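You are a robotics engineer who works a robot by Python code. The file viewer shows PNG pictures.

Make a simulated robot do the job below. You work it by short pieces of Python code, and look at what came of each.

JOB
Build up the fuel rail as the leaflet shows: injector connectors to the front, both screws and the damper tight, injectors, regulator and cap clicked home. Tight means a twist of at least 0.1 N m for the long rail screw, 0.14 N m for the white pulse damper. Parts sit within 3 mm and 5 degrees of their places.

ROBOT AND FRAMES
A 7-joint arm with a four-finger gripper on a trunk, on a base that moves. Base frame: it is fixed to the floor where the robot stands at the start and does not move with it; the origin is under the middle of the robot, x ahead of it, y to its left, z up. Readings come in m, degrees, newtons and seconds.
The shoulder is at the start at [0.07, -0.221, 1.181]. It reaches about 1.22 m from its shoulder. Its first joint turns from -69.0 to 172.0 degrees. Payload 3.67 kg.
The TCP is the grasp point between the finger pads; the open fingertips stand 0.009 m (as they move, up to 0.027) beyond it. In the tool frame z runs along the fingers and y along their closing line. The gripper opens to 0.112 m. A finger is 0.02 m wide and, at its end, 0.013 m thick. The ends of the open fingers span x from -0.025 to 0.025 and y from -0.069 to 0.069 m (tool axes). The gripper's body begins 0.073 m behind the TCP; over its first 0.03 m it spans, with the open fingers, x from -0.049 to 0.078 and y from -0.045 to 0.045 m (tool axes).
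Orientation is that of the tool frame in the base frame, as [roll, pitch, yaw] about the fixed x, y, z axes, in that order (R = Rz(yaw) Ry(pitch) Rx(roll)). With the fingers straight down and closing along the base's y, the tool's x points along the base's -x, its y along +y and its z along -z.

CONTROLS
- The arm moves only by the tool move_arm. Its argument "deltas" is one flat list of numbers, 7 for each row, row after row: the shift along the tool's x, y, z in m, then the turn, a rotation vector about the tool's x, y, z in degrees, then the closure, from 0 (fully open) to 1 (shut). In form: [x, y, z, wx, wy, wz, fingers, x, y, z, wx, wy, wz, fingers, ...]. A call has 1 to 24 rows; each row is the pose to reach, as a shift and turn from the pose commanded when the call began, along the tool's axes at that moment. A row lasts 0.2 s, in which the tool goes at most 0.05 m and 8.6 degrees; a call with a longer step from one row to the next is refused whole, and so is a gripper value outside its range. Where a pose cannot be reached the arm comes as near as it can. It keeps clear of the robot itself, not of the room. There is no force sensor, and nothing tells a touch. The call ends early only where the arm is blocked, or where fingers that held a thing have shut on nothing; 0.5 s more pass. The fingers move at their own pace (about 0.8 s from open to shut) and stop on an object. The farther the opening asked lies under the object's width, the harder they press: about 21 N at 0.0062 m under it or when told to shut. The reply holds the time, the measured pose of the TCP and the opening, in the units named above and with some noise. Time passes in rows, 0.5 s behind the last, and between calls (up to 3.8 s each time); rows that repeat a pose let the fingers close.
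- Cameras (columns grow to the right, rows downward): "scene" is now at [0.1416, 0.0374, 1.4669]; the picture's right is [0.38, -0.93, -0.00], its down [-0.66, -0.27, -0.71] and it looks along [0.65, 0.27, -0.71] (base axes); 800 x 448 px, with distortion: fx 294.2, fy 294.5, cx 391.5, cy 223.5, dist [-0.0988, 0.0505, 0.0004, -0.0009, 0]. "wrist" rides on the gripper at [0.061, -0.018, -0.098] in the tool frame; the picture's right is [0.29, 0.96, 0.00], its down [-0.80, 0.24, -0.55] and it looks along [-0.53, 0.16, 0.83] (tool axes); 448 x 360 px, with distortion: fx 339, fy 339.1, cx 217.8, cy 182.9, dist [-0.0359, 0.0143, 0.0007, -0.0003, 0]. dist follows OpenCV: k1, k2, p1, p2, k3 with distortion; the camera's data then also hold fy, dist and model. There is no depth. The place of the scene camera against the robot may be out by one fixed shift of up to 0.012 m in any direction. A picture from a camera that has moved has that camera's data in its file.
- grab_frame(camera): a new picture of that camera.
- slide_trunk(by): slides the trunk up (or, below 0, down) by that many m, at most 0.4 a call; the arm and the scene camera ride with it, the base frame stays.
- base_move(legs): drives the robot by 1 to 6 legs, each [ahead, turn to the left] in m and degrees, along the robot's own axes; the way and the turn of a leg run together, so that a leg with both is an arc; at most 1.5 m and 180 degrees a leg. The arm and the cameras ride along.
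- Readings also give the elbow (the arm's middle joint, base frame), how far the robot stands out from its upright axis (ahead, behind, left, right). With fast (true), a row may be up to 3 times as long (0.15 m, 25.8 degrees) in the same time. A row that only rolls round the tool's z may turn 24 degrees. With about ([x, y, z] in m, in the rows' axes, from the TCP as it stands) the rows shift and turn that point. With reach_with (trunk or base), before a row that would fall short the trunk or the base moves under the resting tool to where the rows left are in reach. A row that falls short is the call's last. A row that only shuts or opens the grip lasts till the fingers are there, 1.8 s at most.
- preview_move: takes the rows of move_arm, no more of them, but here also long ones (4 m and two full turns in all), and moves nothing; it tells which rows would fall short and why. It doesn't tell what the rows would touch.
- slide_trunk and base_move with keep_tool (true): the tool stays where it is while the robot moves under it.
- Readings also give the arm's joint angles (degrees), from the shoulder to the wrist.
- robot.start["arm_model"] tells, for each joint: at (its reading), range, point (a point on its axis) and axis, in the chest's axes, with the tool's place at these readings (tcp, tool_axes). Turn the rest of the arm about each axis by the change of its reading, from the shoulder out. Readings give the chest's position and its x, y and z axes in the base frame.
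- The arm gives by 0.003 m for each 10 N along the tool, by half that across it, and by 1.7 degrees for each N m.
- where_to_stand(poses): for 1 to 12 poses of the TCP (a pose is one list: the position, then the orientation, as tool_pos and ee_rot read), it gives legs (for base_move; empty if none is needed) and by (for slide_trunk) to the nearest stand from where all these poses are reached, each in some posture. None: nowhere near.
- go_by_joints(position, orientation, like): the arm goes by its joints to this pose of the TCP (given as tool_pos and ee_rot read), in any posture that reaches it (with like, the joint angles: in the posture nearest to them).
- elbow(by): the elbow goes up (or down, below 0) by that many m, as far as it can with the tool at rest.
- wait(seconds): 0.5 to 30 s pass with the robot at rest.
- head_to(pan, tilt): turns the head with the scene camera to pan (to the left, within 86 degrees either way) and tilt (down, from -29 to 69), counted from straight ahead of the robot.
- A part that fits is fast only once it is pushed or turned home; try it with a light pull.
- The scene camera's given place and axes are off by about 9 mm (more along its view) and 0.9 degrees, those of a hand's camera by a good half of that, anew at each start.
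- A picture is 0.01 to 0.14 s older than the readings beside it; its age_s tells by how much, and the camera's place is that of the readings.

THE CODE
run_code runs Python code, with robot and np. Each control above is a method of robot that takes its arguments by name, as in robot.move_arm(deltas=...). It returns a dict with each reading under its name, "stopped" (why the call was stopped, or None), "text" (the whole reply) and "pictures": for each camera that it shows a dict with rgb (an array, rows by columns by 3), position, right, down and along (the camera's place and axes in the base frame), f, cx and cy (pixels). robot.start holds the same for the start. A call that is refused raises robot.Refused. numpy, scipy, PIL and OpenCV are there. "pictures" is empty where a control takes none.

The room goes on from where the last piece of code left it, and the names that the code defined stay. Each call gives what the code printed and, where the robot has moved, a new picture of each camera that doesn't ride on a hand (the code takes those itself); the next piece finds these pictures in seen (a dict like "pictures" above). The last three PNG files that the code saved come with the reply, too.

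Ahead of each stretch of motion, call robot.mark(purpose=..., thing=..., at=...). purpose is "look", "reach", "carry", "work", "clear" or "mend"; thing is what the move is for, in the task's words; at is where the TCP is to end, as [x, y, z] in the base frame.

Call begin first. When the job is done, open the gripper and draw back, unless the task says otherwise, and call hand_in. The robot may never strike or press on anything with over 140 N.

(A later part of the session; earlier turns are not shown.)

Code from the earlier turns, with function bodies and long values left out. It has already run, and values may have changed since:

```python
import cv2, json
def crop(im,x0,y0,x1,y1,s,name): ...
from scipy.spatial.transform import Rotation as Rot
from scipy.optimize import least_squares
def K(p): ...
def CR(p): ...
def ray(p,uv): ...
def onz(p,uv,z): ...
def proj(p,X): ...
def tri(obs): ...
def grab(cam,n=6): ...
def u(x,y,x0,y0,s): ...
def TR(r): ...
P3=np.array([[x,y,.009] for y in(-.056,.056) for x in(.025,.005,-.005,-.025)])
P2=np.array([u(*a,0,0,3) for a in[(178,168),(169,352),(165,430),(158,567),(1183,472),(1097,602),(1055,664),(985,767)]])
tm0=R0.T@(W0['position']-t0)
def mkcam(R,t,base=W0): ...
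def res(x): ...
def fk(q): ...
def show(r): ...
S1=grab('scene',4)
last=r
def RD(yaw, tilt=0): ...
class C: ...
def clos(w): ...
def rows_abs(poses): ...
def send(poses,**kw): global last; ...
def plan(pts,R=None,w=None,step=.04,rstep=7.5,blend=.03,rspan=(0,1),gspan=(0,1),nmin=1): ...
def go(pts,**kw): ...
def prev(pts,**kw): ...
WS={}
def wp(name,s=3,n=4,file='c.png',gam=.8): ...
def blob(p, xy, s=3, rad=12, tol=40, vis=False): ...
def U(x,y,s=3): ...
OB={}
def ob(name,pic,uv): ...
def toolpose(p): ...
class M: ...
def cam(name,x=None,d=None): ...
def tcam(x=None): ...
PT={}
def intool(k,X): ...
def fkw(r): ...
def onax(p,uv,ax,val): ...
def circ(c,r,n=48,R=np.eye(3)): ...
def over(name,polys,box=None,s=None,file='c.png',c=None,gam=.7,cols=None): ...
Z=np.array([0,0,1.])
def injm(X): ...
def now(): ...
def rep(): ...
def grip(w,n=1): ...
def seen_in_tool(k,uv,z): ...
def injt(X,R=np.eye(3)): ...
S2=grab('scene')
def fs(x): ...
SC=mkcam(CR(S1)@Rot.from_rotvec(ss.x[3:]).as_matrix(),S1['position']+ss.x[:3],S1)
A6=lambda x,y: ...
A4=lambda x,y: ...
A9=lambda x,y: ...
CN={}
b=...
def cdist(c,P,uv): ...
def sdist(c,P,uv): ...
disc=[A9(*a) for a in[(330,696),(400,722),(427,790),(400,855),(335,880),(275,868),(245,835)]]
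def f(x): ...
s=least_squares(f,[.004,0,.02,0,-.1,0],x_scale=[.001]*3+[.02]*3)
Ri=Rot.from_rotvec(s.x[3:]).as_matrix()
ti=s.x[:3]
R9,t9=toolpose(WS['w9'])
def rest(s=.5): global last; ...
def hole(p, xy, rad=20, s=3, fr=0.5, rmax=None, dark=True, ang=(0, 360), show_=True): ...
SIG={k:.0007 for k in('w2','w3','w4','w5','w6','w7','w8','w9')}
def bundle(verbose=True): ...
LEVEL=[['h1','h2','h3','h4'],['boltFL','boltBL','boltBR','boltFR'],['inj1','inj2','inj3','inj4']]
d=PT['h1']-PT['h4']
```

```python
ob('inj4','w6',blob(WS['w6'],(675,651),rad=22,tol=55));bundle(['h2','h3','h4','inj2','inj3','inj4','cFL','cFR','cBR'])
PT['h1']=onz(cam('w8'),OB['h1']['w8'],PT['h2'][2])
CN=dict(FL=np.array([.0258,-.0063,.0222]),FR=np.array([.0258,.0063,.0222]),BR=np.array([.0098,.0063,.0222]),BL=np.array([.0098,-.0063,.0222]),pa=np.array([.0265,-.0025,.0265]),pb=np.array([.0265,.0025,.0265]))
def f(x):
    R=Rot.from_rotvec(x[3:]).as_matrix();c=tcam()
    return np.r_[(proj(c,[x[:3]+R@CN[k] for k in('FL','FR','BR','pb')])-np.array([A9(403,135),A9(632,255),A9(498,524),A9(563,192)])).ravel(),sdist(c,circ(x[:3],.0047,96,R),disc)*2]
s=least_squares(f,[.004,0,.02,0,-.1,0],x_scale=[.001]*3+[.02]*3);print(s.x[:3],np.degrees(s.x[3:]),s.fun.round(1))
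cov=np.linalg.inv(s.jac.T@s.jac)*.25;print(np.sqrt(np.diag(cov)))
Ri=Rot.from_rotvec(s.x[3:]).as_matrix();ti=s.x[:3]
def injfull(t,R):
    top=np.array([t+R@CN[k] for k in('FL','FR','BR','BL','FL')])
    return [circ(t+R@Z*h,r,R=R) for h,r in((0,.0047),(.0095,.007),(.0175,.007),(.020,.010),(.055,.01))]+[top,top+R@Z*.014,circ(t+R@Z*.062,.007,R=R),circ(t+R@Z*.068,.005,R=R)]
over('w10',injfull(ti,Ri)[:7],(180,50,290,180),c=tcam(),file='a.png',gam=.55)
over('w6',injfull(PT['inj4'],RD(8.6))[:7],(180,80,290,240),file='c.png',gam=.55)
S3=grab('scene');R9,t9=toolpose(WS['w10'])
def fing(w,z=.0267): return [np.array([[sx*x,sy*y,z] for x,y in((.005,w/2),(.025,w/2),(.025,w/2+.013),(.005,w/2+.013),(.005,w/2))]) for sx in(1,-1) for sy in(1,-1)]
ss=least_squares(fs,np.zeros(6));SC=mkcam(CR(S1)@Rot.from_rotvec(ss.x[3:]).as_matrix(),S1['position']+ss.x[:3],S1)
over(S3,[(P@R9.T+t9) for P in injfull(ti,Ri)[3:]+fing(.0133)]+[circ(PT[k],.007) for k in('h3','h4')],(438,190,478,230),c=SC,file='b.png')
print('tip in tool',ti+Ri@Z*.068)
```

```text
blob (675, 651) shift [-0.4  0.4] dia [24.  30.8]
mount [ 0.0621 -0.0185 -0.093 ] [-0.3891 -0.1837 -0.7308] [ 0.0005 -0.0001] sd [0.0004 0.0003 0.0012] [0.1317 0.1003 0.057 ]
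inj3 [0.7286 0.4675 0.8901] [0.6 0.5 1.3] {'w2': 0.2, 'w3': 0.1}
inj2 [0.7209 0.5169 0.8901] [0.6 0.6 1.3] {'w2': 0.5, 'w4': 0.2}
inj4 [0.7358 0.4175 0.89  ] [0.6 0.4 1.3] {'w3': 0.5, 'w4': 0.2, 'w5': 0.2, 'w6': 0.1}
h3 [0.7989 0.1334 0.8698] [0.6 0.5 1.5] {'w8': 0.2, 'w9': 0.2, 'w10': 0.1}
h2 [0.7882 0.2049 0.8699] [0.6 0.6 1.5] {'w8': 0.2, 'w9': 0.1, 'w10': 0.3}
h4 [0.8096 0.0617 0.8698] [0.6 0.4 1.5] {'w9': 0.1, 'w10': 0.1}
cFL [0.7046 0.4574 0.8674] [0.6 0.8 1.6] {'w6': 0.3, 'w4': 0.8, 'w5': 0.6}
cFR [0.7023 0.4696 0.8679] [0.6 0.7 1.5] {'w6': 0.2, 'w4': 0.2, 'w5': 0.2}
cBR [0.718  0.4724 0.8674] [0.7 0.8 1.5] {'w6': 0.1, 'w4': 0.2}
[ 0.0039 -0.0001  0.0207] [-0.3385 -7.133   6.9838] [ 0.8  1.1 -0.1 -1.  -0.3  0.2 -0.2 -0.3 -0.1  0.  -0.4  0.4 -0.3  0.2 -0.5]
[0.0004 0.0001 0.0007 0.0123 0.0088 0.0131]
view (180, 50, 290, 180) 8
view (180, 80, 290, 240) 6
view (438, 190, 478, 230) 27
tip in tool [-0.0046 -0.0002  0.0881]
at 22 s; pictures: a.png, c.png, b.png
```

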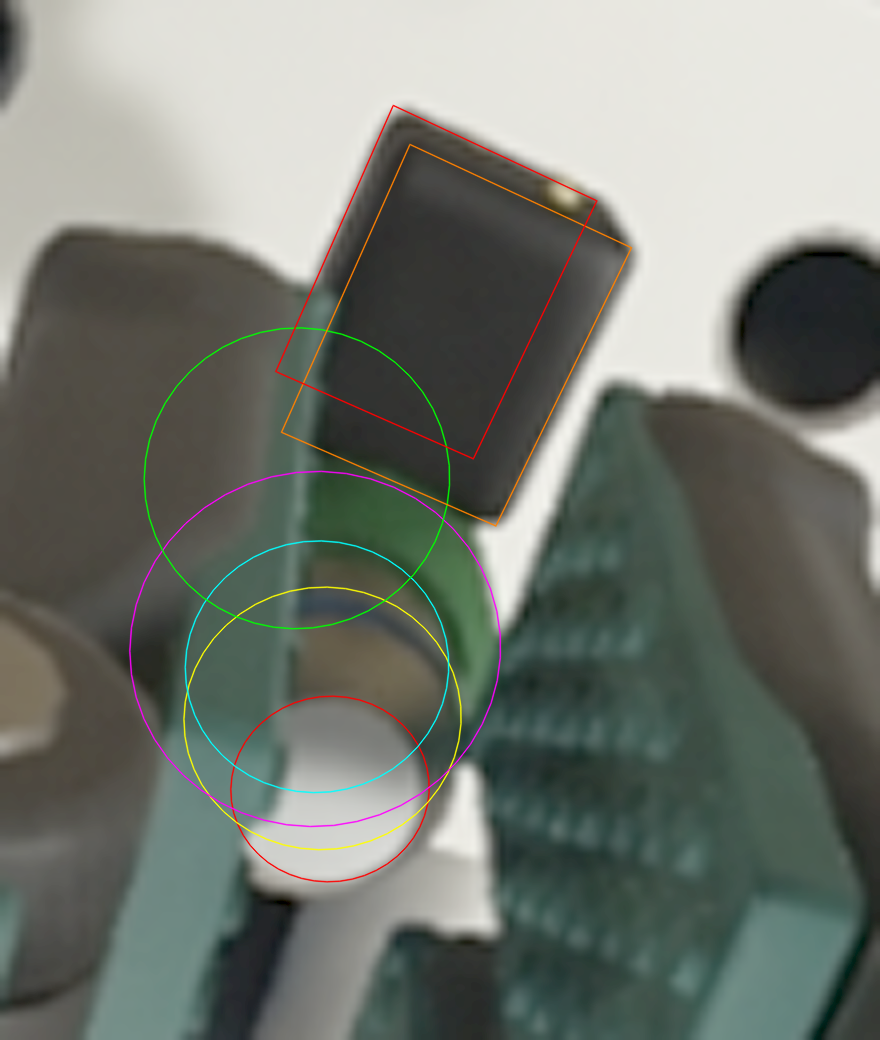

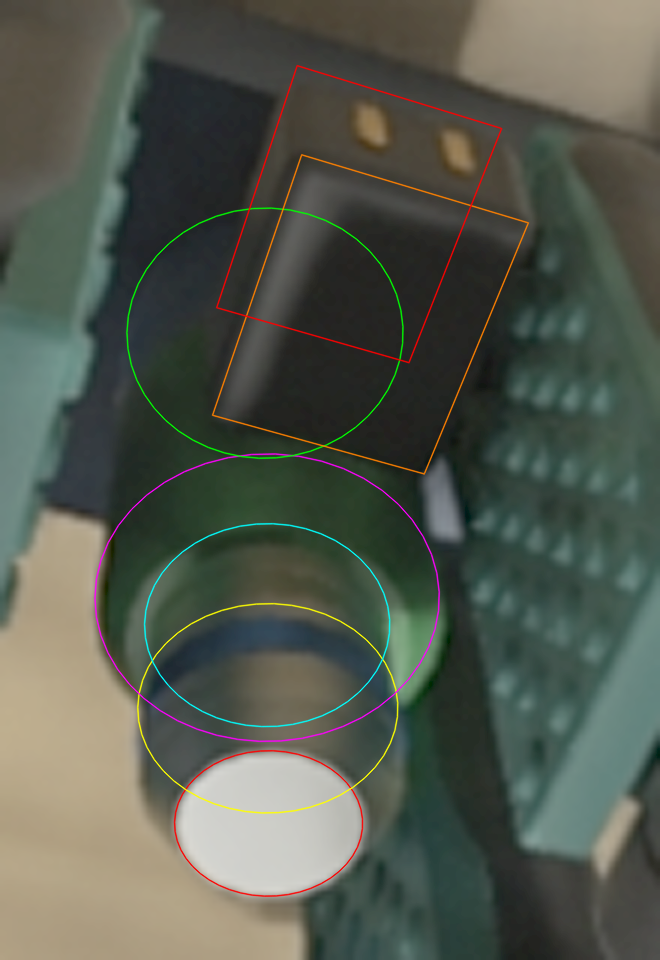

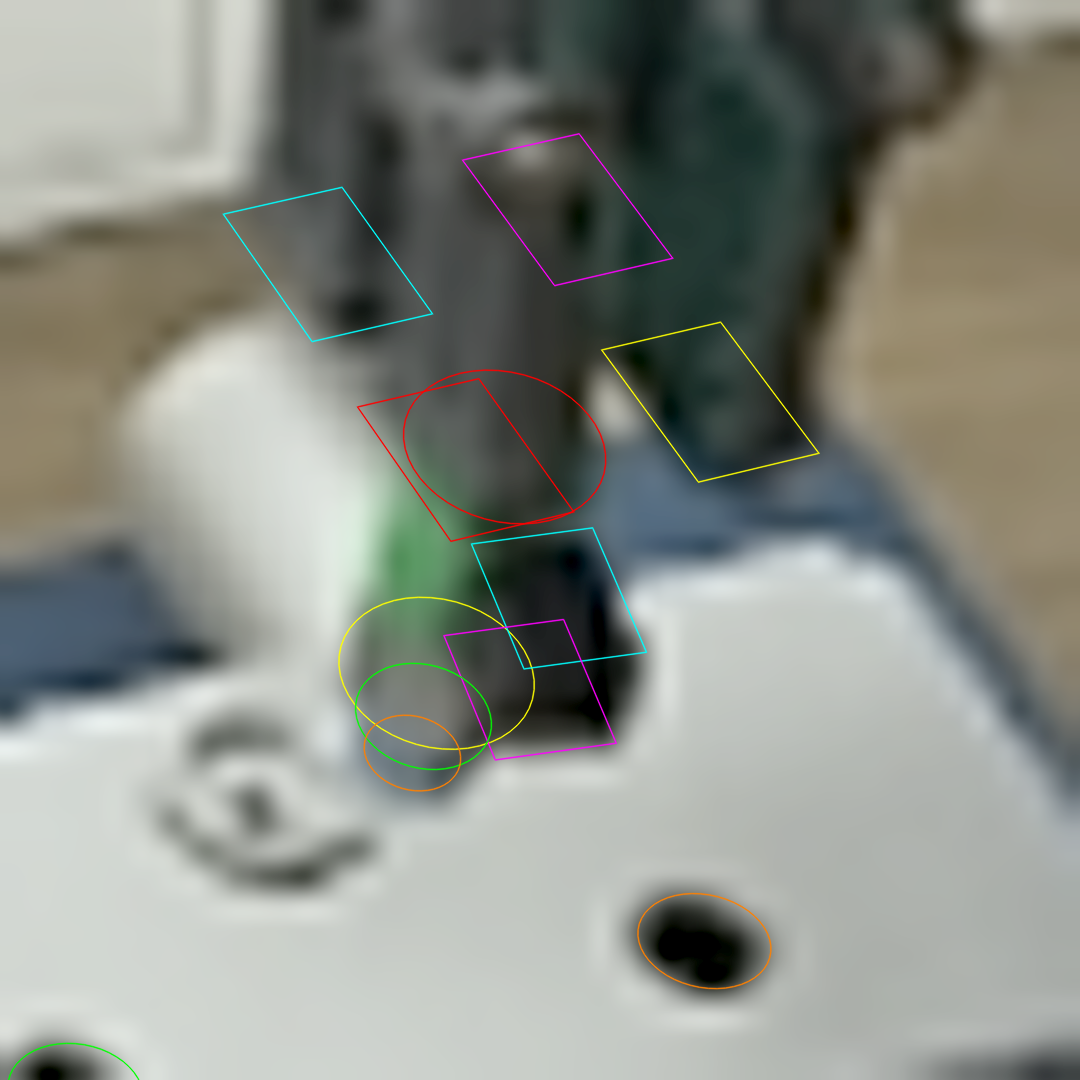

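```python
def plan(pts,R=None,w=None,step=.04,rstep=7.5,blend=.03,rspan=(0,1),gspan=(0,1),nmin=2,hold=0):
    P=[C.t]+[np.array(p,float) for p in pts]
    R=C.R if R is None else R; g=C.g if w is None else clos(w)
    D=[P[0]]
    for i in range(1,len(P)-1):
        a,b,c=P[i-1],P[i],P[i+1];la,lc=np.linalg.norm(b-a),np.linalg.norm(c-b)
        p0=b+(a-b)/la*min(blend,la/2);p1=b+(c-b)/lc*min(blend,lc/2)
        for s in np.linspace(0,1,12): D.append((1-s)**2*p0+2*s*(1-s)*b+s*s*p1)
    D.append(P[-1]);D=np.array(D);S=np.r_[0,np.cumsum(np.linalg.norm(np.diff(D,axis=0),axis=1)+1e-12)]
    rv=Rot.from_matrix(R@C.R.T).as_rotvec()
    f=lambda s,sp:np.clip((s-sp[0])/(sp[1]-sp[0]),0,1)
    for n in range(nmin,200):
        x=np.arange(n+1)/n; s=.5*(3*x*x-2*x**3)+.5*(10*x**3-15*x**4+6*x**5)
        if np.diff(s).max()*S[-1]<=step+1e-9 and np.diff(f(s,rspan)).max()*np.degrees(np.linalg.norm(rv))<=rstep: break
    s=np.r_[s,[1.]*hold]
    return [(np.array([np.interp(k*S[-1],S,D[:,j]) for j in range(3)]),Rot.from_rotvec(rv*f(k,rspan)).as_matrix()@C.R,float(C.g+(g-C.g)*f(k,gspan))) for k in s[1:]]
YAW=8.55
robot.mark(purpose='carry',thing='injector',at=[0.817,0.063,0.945])
Rt=RD(YAW)@Ri.T;tip=ti+Ri@Z*.068
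off=C.t-now()[1]
tg=PT['h4']+.008*Z-Rt@tip;print(tg)
go([tg+off+[0,0,.012],tg+off],R=Rt,step=.012,rstep=3,rspan=(0,.8),hold=1);R_,t_=rep();print('tip',t_+R_@tip-PT['h4'])
wp('w11',file='a.png');S4=grab('scene')
over(S4,[(P@R_.T+t_) for P in injfull(ti,Ri)[3:]]+[circ(PT[k],.007) for k in('h3','h4')],(440,195,490,240),c=SC,file='b.png')
over('w11',[circ(PT[k],.007) for k in('h2','h3','h4')],file='a.png')
```

```text
[0.8157 0.0635 0.9658]
t 24.4 pos [0.8152 0.0663 0.9656] err mm [-1.2 -1.4 -0.3] deg [-0.04  0.16 -0.05] w 0.0133 q [107.4, 65.2, 69.0, 109.7, 99.2, 88.7, -145.8] ch 1.1817
  cam-pose [0.8158 0.0646 0.9677] off cmd mm [-0.7 -3.1  1.8] rot [-0.18  0.04  0.07] rd-cam [-0.6  1.7 -2.1]
tip [0.     0.0008 0.0099]
view (440, 195, 490, 240) 24
view (0, 0, 448, 360) 2
at 24 s; pictures: scene, b.png, a.png
```

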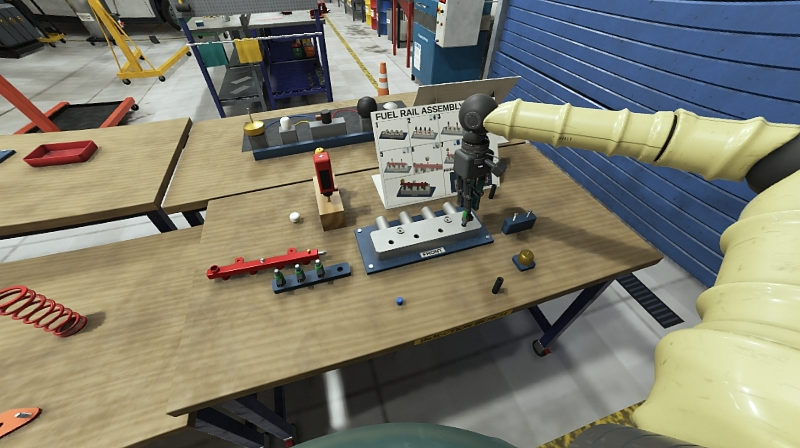

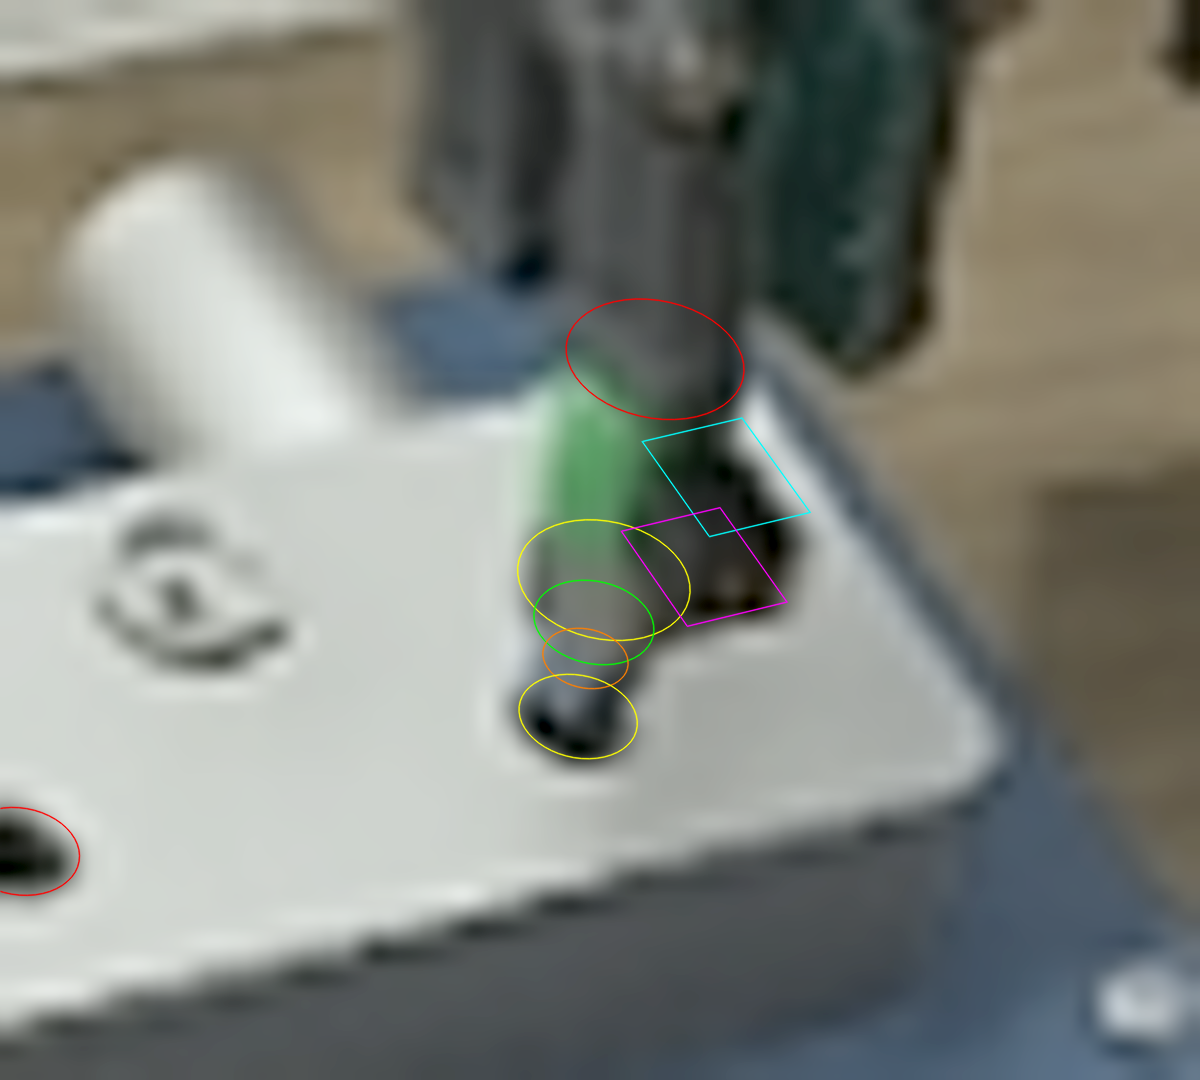

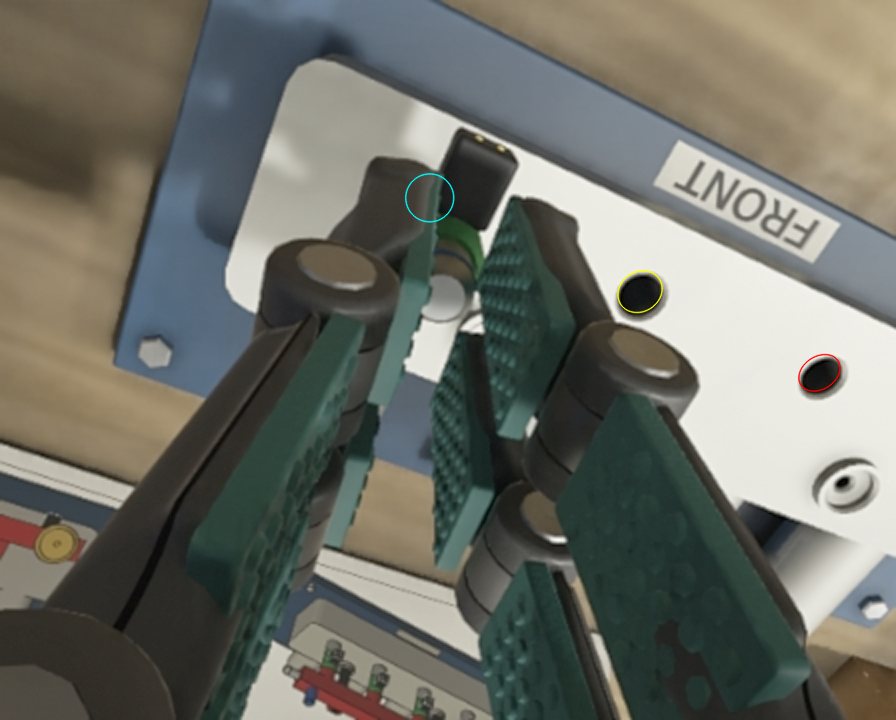

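```python
over('w11',injfull(ti,Ri)[:7],(180,50,290,180),c=tcam(),file='a.png',gam=.55)
over('w11',[],(180,50,290,180),c=tcam(),file='b.png',gam=.55)
```

```text
view (180, 50, 290, 180) 8
view (180, 50, 290, 180) 8
at 24 s; pictures: a.png, b.png
```

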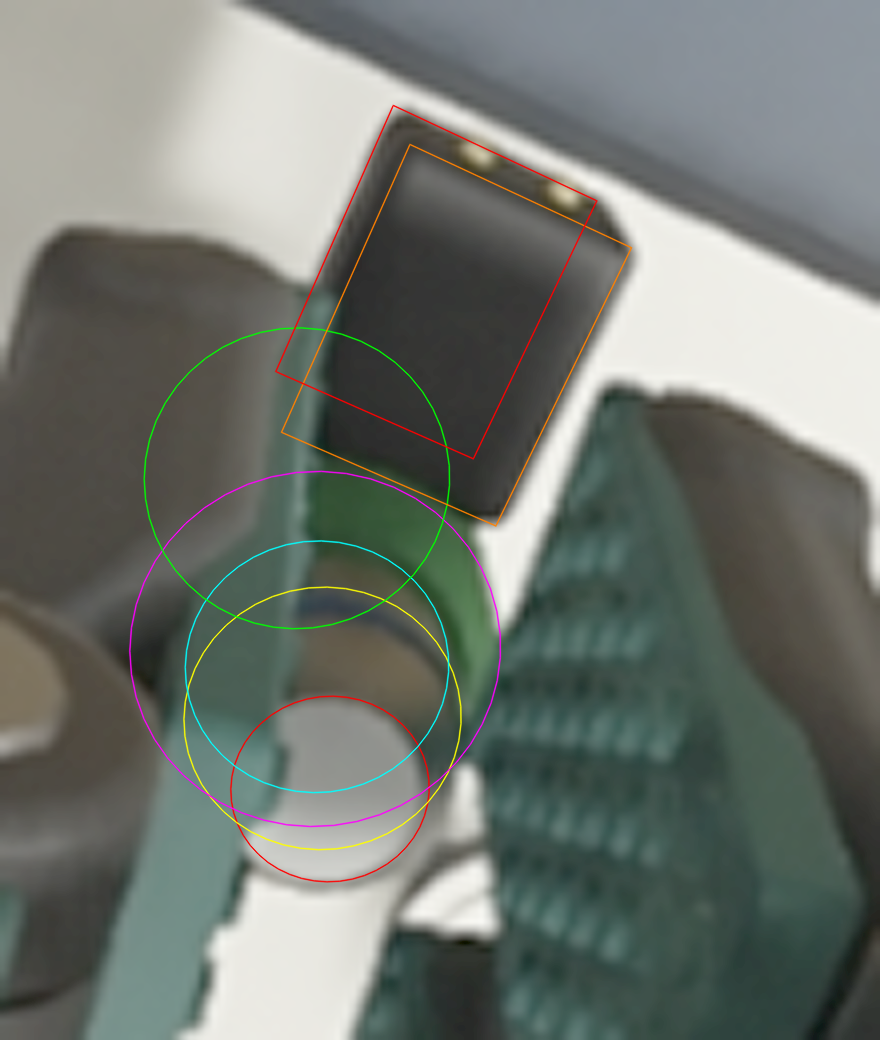

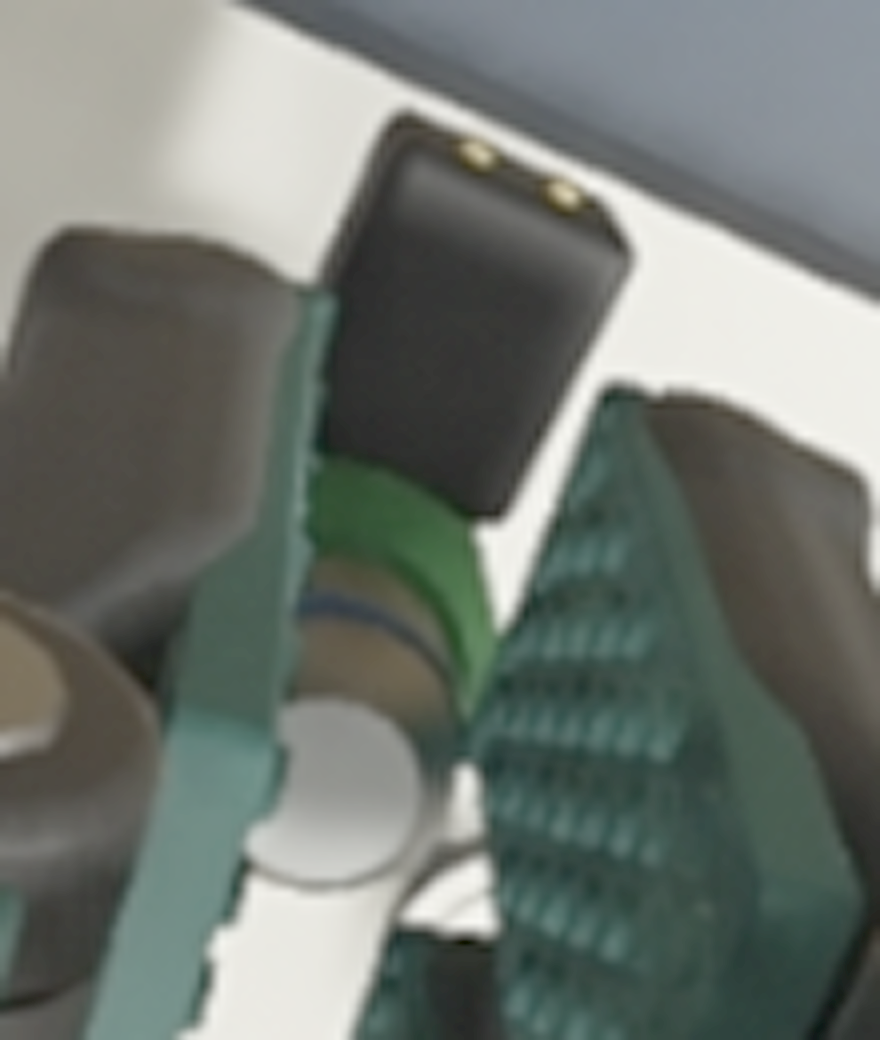

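```python
for n,xy in(('h3',(640,292)),('h2',(821,373))):
    q=hole(WS['w11'],xy,s=2,fr=45);ob(n,'w11',q);print(n,onz(cam('w11'),q,PT[n][2])-PT[n])
go([C.t+[0.0003,-.0003,-.018]],step=.005,hold=1);R_,t_=rep();print('tip',t_+R_@tip-PT['h4'])
wp('w12',file=None);S4=grab('scene')
over(S4,[(P@R_.T+t_) for P in injfull(ti,Ri)[3:]]+[circ(PT[k],.007) for k in('h3','h4')],(440,195,490,240),c=SC,file='b.png',s=16)
over('w12',injfull(ti,Ri)[:7],(180,50,290,180),c=tcam(),file='a.png',gam=.55,s=6)
```

```text
hole (640, 292) shift [-0.1  1.7] dia [19.7 22.8]
h3 [0.001 0.001 0.   ]
hole (821, 373) shift [-0.   1.8] dia [15.6 21.4]
h2 [0.0007 0.0018 0.    ]
t 25.8 pos [0.8144 0.0663 0.9486] err mm [-2.3 -1.1  0.7] deg [-0.01  0.06 -0.05] w 0.0129 q [106.4, 65.2, 68.2, 109.8, 98.3, 87.2, -145.8] ch 1.1807
  cam-pose [0.8145 0.0644 0.9495] off cmd mm [-2.2 -3.1  1.6] rot [-0.23  0.08  0.04] rd-cam [-0.1  1.9 -0.9]
tip [-0.0013  0.0006 -0.0084]
view (440, 195, 490, 240) 16
view (180, 50, 290, 180) 6
at 26 s; pictures: scene, b.png, a.png
```

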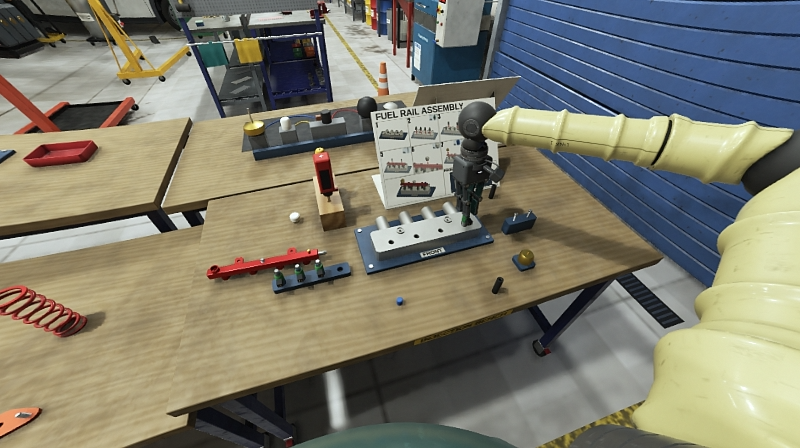

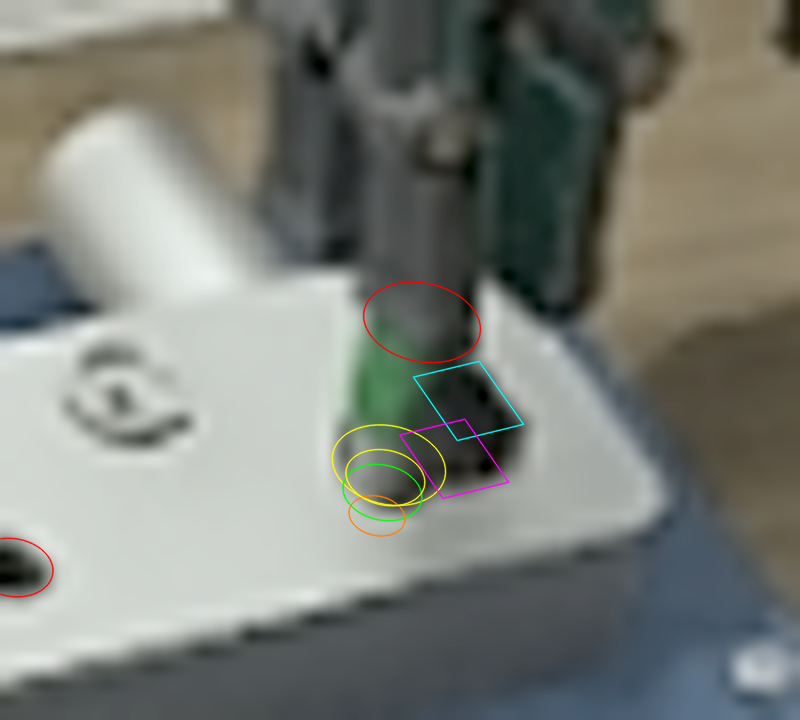

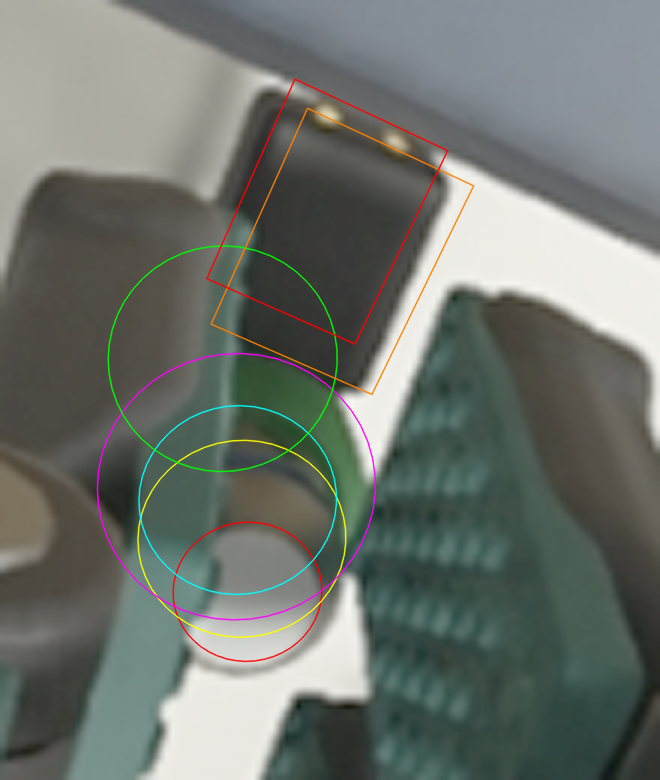

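```python
robot.mark(purpose='work',thing='injector',at=[0.815,0.064,0.938])
go([C.t+[0.001,-.0005,-.009]],step=.004,hold=1);R_,t_=rep();print('tip',t_+R_@tip-PT['h4'])
wp('w13',file=None);S4=grab('scene')
over(S4,[(P@R_.T+t_) for P in injfull(ti,Ri)[3:]]+[circ(PT[k],.007) for k in('h3','h4')],(440,195,490,240),c=SC,file='b.png',s=16)
over('w13',injfull(ti,Ri)[:7],(180,50,290,180),c=tcam(),file='a.png',gam=.55,s=8)
```

```text
t 26.9 pos [0.8148 0.0645 0.9441] err mm [-2.9 -2.4  5.2] deg [-0.31  0.39 -0.12] w 0.0129 q [104.8, 65.0, 69.5, 109.3, 97.8, 87.8, -145.8] ch 1.1809
  cam-pose [0.8153 0.0639 0.9462] off cmd mm [-2.4 -3.   7.3] rot [-0.48  0.35  0.05] rd-cam [-0.5  0.6 -2.1]
tip [-0.0009 -0.0003 -0.0116]
view (440, 195, 490, 240) 16
view (180, 50, 290, 180) 8
at 27 s; pictures: scene, b.png, a.png
```

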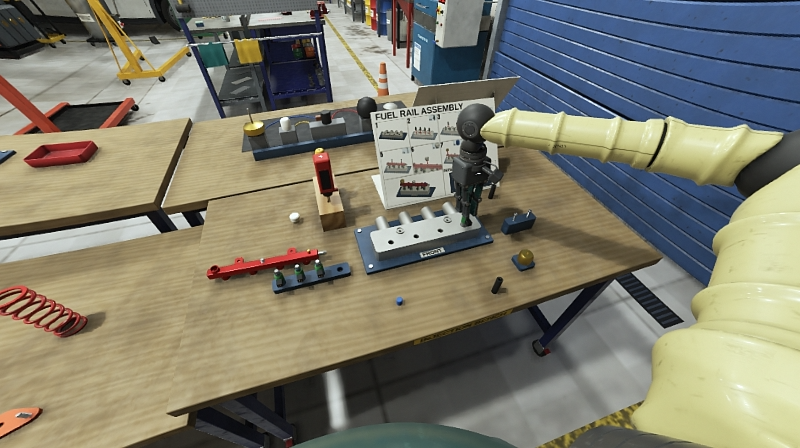

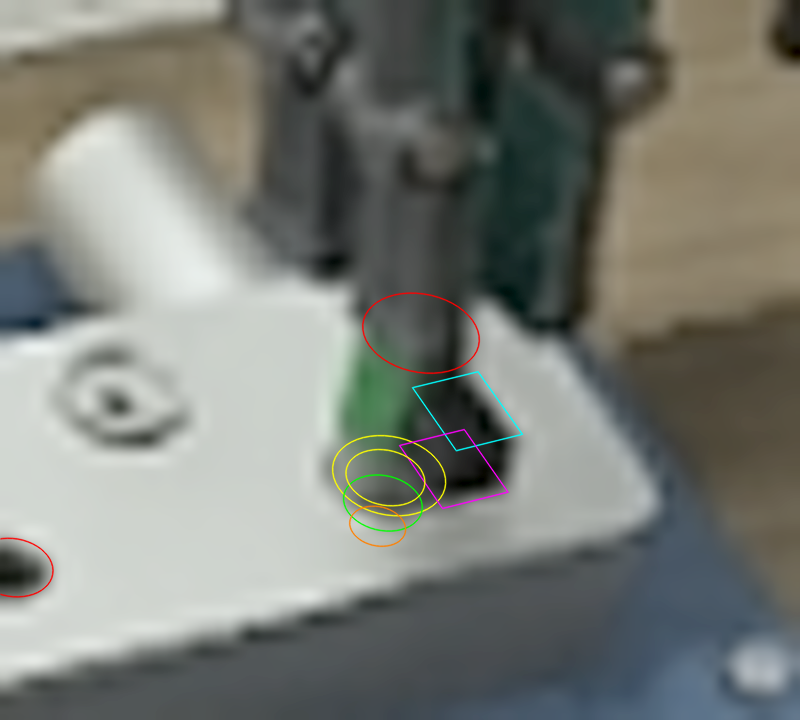

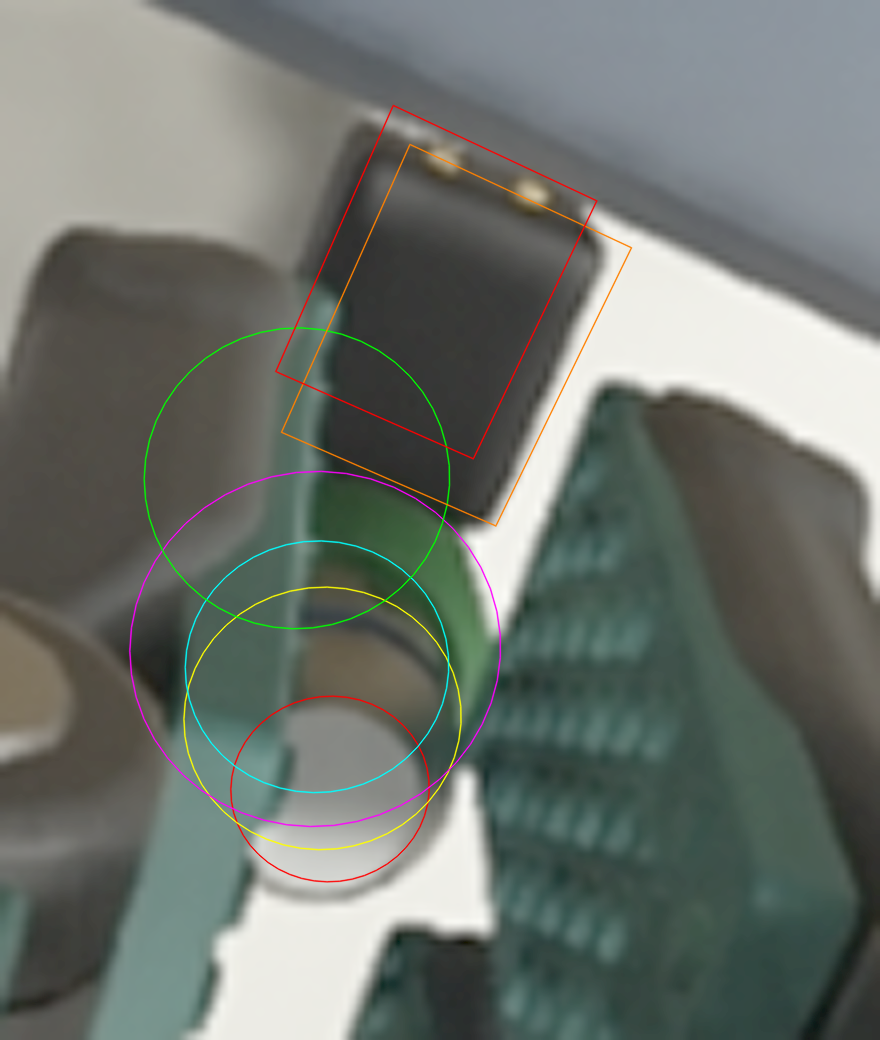

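```python
go([C.t+[-.0005,0,.0092]],step=.004,hold=1);R_,t_=rep();print('tip',t_+R_@tip-PT['h4'])
wp('w14',file=None)
over('w14',injfull(ti,Ri)[:7],(180,50,290,180),c=tcam(),file='a.png',gam=.55,s=6)
```

```text
t 28.2 pos [0.815  0.0648 0.9462] err mm [-2.2 -2.1 -1.9] deg [-0.19  0.32 -0.04] w 0.0124 q [105.1, 65.2, 69.5, 109.6, 97.9, 87.8, -145.8] ch 1.182
  cam-pose [0.8145 0.063  0.9465] off cmd mm [-2.7 -4.  -1.5] rot [-0.34  0.32  0.02] rd-cam [ 0.5  1.8 -0.3]
tip [-0.0017 -0.001  -0.0113]
view (180, 50, 290, 180) 6
at 28 s; pictures: scene, a.png
```

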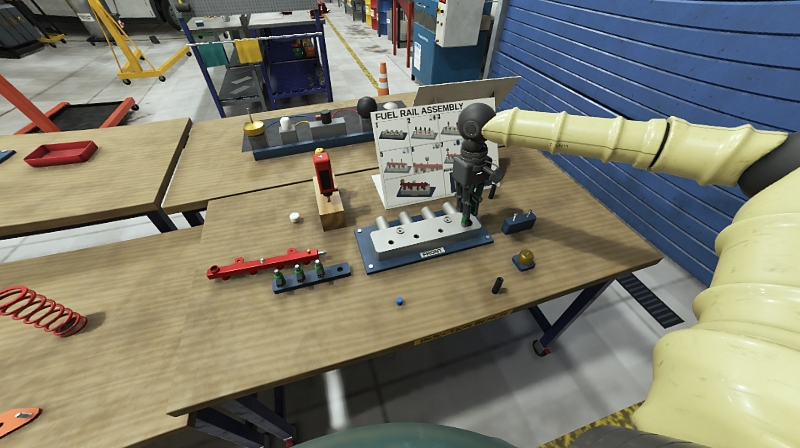

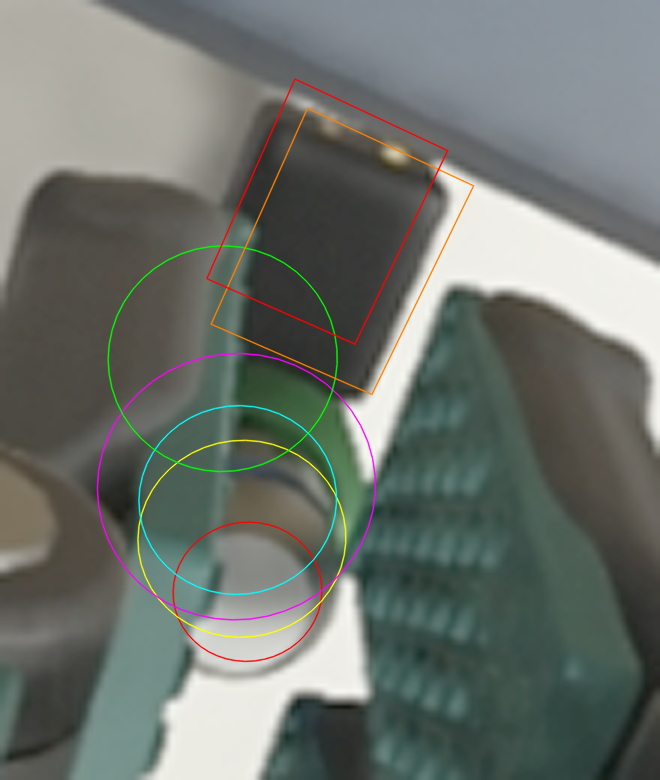

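```python
robot.mark(purpose='clear',thing='injector',at=[0.815,0.064,0.98])
send([(C.t+[0,0,-.003],C.R,C.g),(C.t+[0,0,-.003],C.R,clos(.034))])
wp('w15',file='b.png',s=2)
X=PT['inj3'];robot.mark(purpose='reach',thing='injector',at=[float(X[0]),float(X[1]),0.872])
OFFR=np.array([.0018,.0008,-.0008])
go([C.t+[0,0,.04],np.r_[X[:2],.985]+OFFR,np.r_[X[:2],.895]+OFFR],R=RD(8.6),rspan=(.08,.7),blend=.04,step=.048,hold=1);rep();wp('w16',file='a.png');print(proj(cam('w16'),X)*3+1)
```

```text
t 29.2 pos [0.8156 0.0673 0.9469] err mm [-1.6  0.4  1.8] deg [-0.25 -0.21 -0.01] w 0.0333 q [105.2, 65.2, 69.5, 109.7, 97.6, 87.5, -145.6] ch 1.1813
t 33.7 pos [0.73   0.4695 0.8955] err mm [-0.4  1.2  1.3] deg [-0. -0.  0.] w 0.0333 q [99.8, 27.5, 71.3, 113.8, 92.3, 73.7, -96.9] ch 1.1812
  cam-pose [0.7288 0.4678 0.8957] off cmd mm [-1.7 -0.5  1.5] rot [-0.16 -0.2  -0.05] rd-cam [ 1.2  1.7 -0.2]
[[652.9132 534.4289]]
at 34 s; pictures: scene, b.png, a.png
```

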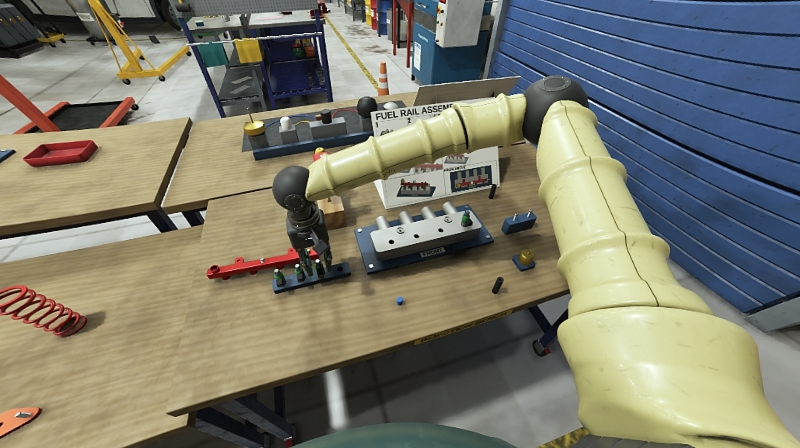

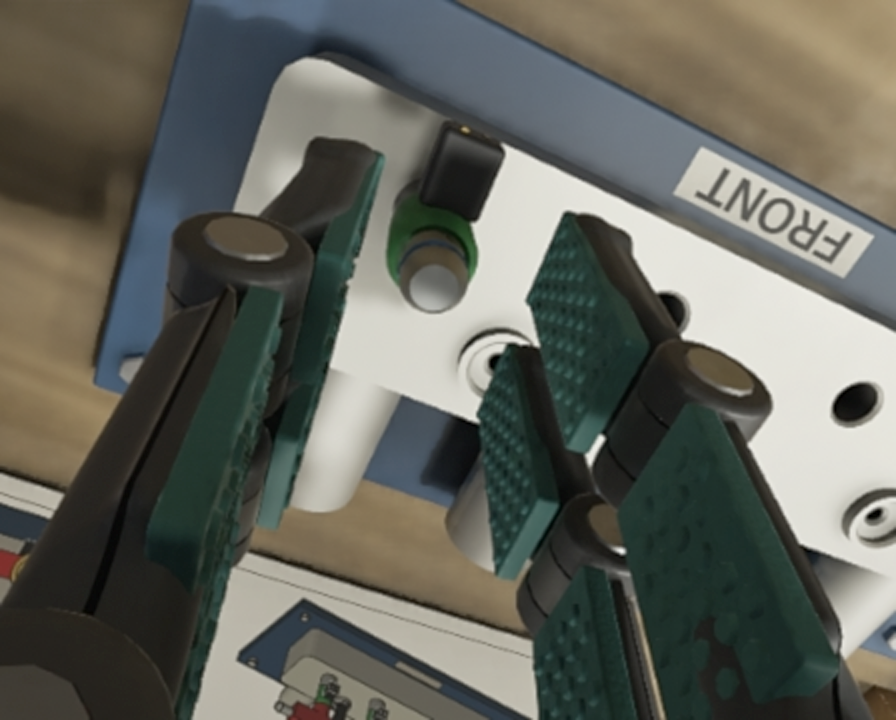

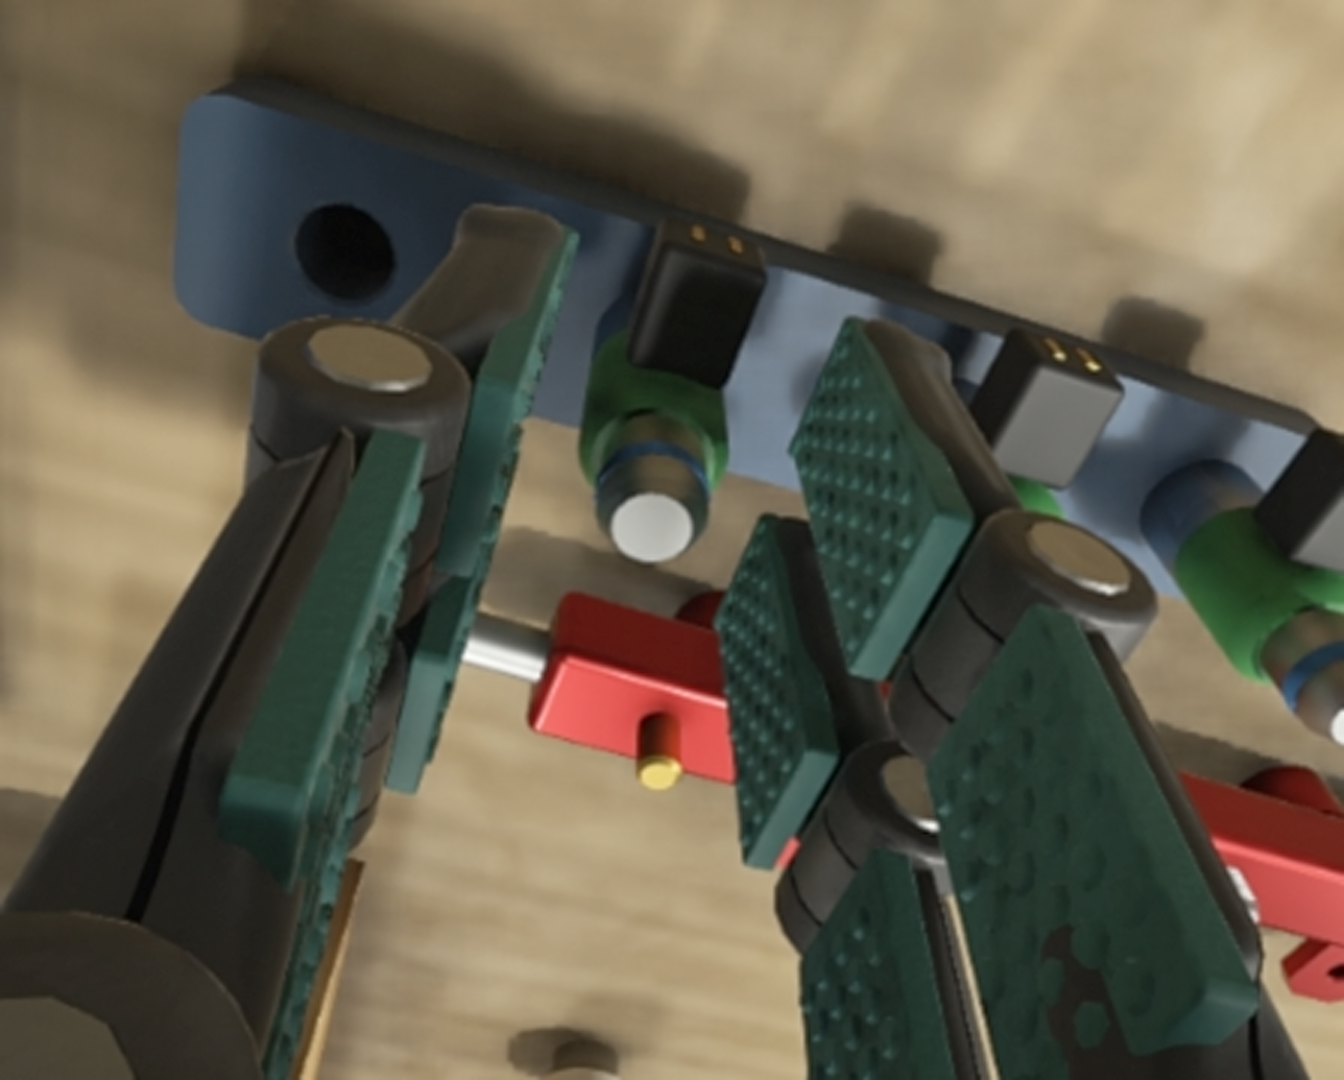

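```python
def fitinj(k,pts,disc_c,x0,c=None,zfix=None):
    c=cam(k) if c is None else c
    def f(x):
        R=Rot.from_rotvec(x[3:]).as_matrix()@x0[1]
        r=np.r_[(proj(c,[x[:3]+R@CN[n] for n in pts])-np.array(list(pts.values()))).ravel(),(proj(c,x[:3])[0]-disc_c)*2]
        return np.r_[r,(x[2]-zfix)/.0005] if zfix is not None else r
    s=least_squares(f,np.r_[x0[0],0,0,0],x_scale=[.001]*3+[.02]*3);print('fit',s.x[:3],np.degrees(s.x[3:]).round(1),s.fun.round(1));return s.x[:3],Rot.from_rotvec(s.x[3:]).as_matrix()@x0[1]
X=onz(cam('w15'),U(433,288,2),.9255);print(X-PT['h4'])
over('w15',injfull(X,RD(YAW))[:7],(180,50,290,180),file='b.png',gam=.55,s=7)
q=hole(WS['w16'],(651,527),rad=18,dark=False);ob('inj3','w16',q);ob('valve','w16',U(659,773))
e=seen_in_tool('w16',q,.890);print(e);e[2]=0
go([C.t+C.R@e+[0,0,-.023]],w=.023,step=.012,gspan=(.5,1),hold=1);rep();wp('w17',file=None)
q=hole(WS['w17'],proj(cam('w17'),PT['inj3'])[0],s=1,rad=20,dark=False);print(seen_in_tool('w17',q,.890))
over('w17',injfull(onz(cam('w17'),q,.89),RD(8.6))[:7],(170,80,290,260),file='a.png',gam=.55)
```

```text
[ 0.0015 -0.0004  0.0557]
view (180, 50, 290, 180) 7
hole (651, 527) shift [0.1 0.2] dia [22.8 27.1]
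[ 0.0009 -0.0007  0.0057]
t 34.7 pos [0.7287 0.4692 0.8707] err mm [-0.9  1.7 -0.5] deg [-0. -0.  0.] w 0.0223 q [98.5, 27.2, 70.0, 113.6, 90.5, 72.3, -96.4] ch 1.1812
  cam-pose [0.728  0.4676 0.8703] off cmd mm [-1.6  0.1 -0.9] rot [-0.28 -0.17 -0.03] rd-cam [0.7 1.6 0.4]
hole [215.5138 228.7359] shift [ 0.9 -3.8] dia [24.8 32.2]
[ 0.0007 -0.0004 -0.0197]
view (170, 80, 290, 260) 6
at 35 s; pictures: scene, b.png, a.png
```

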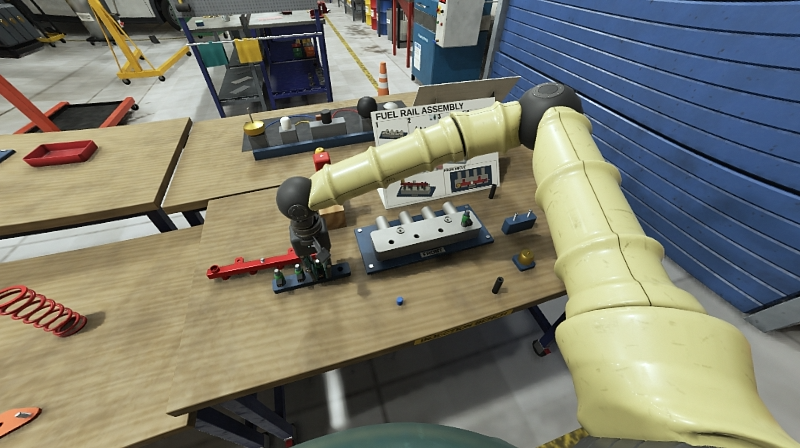

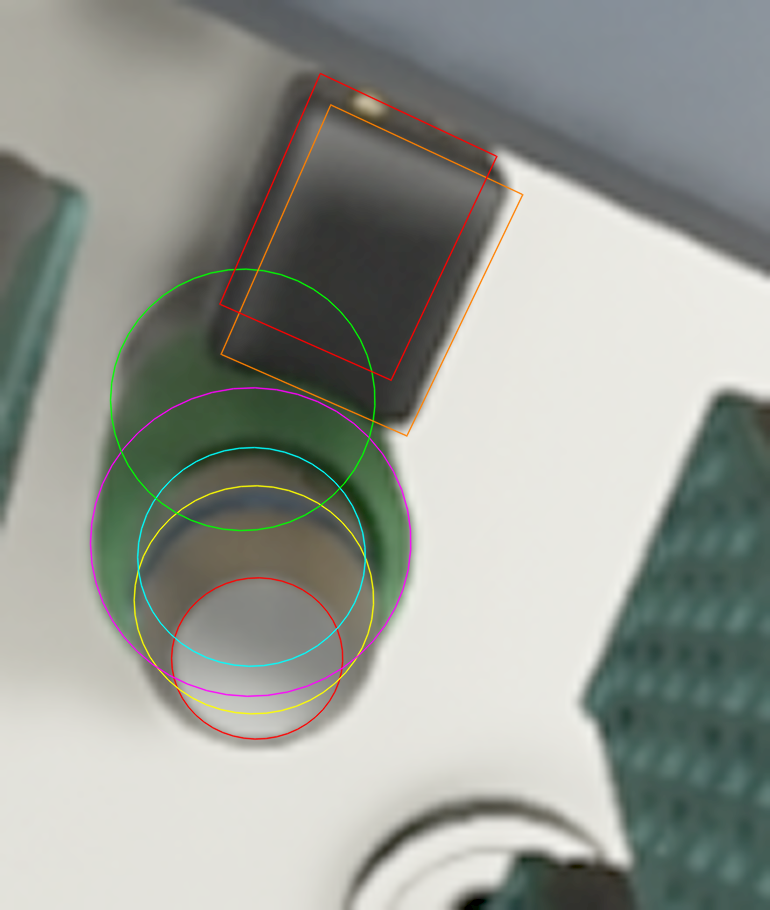

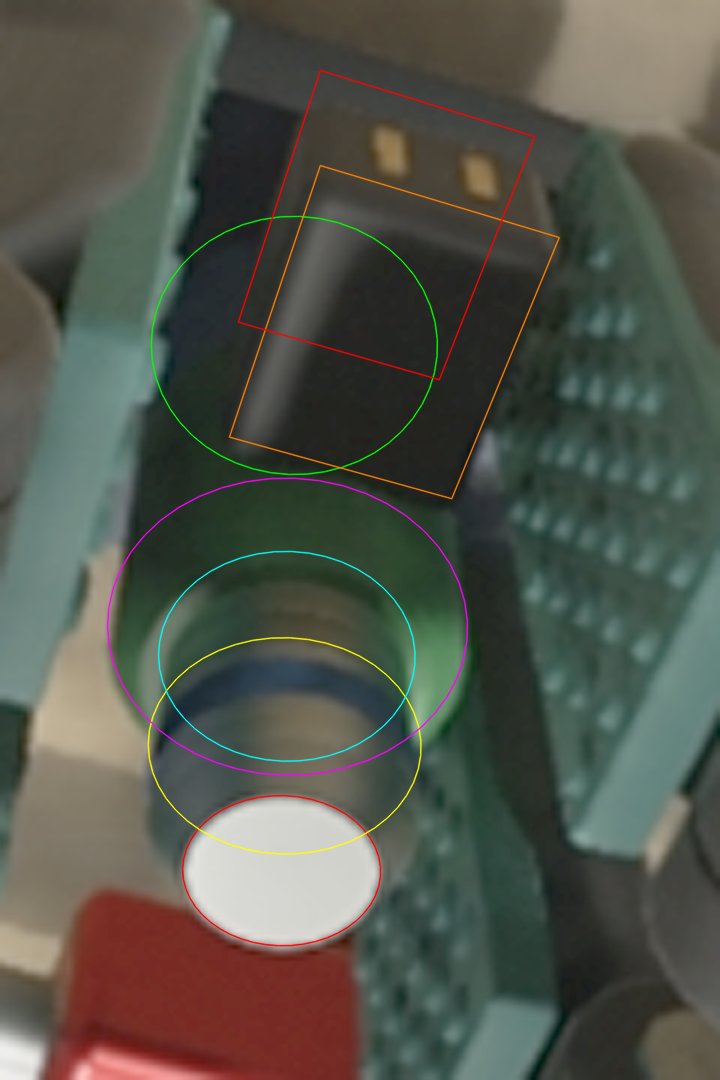

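```python
grip(0.006);rep();wp('w18',file=None)
robot.mark(purpose='carry',thing='injector',at=[0.799,0.133,0.906])
go([C.t+[0,0,.02]],step=.007);rep();wp('w19',file=None)
for k,fn in(('w18','a.png'),('w19','b.png')):
    over(k,injfull(np.array([0,0,-.019]),np.eye(3))[:7],(170,80,290,260),file=fn,gam=.55,c=tcam())
```

```text
t 35.7 pos [0.7284 0.468  0.8702] err mm [-1.2  0.5 -1. ] deg [-0.  -0.  -0.1] w 0.0167 q [98.5, 27.2, 70.0, 113.6, 90.5, 72.3, -96.4] ch 1.1813
  cam-pose [0.7274 0.4672 0.8728] off cmd mm [-2.2 -0.3  1.6] rot [-0.13 -0.15 -0.07] rd-cam [ 1.   0.8 -2.6]
t 37.1 pos [0.7297 0.467  0.8934] err mm [ 0.1 -0.5  2.2] deg [-0. -0.  0.] w 0.0167 q [99.4, 27.7, 71.5, 114.0, 91.9, 73.8, -96.8] ch 1.1811
  cam-pose [0.7294 0.4668 0.8928] off cmd mm [-0.2 -0.8  1.6] rot [-0.08 -0.09  0.07] rd-cam [0.3 0.2 0.6]
view (170, 80, 290, 260) 6
view (170, 80, 290, 260) 6
at 37 s; pictures: scene, a.png, b.png
```

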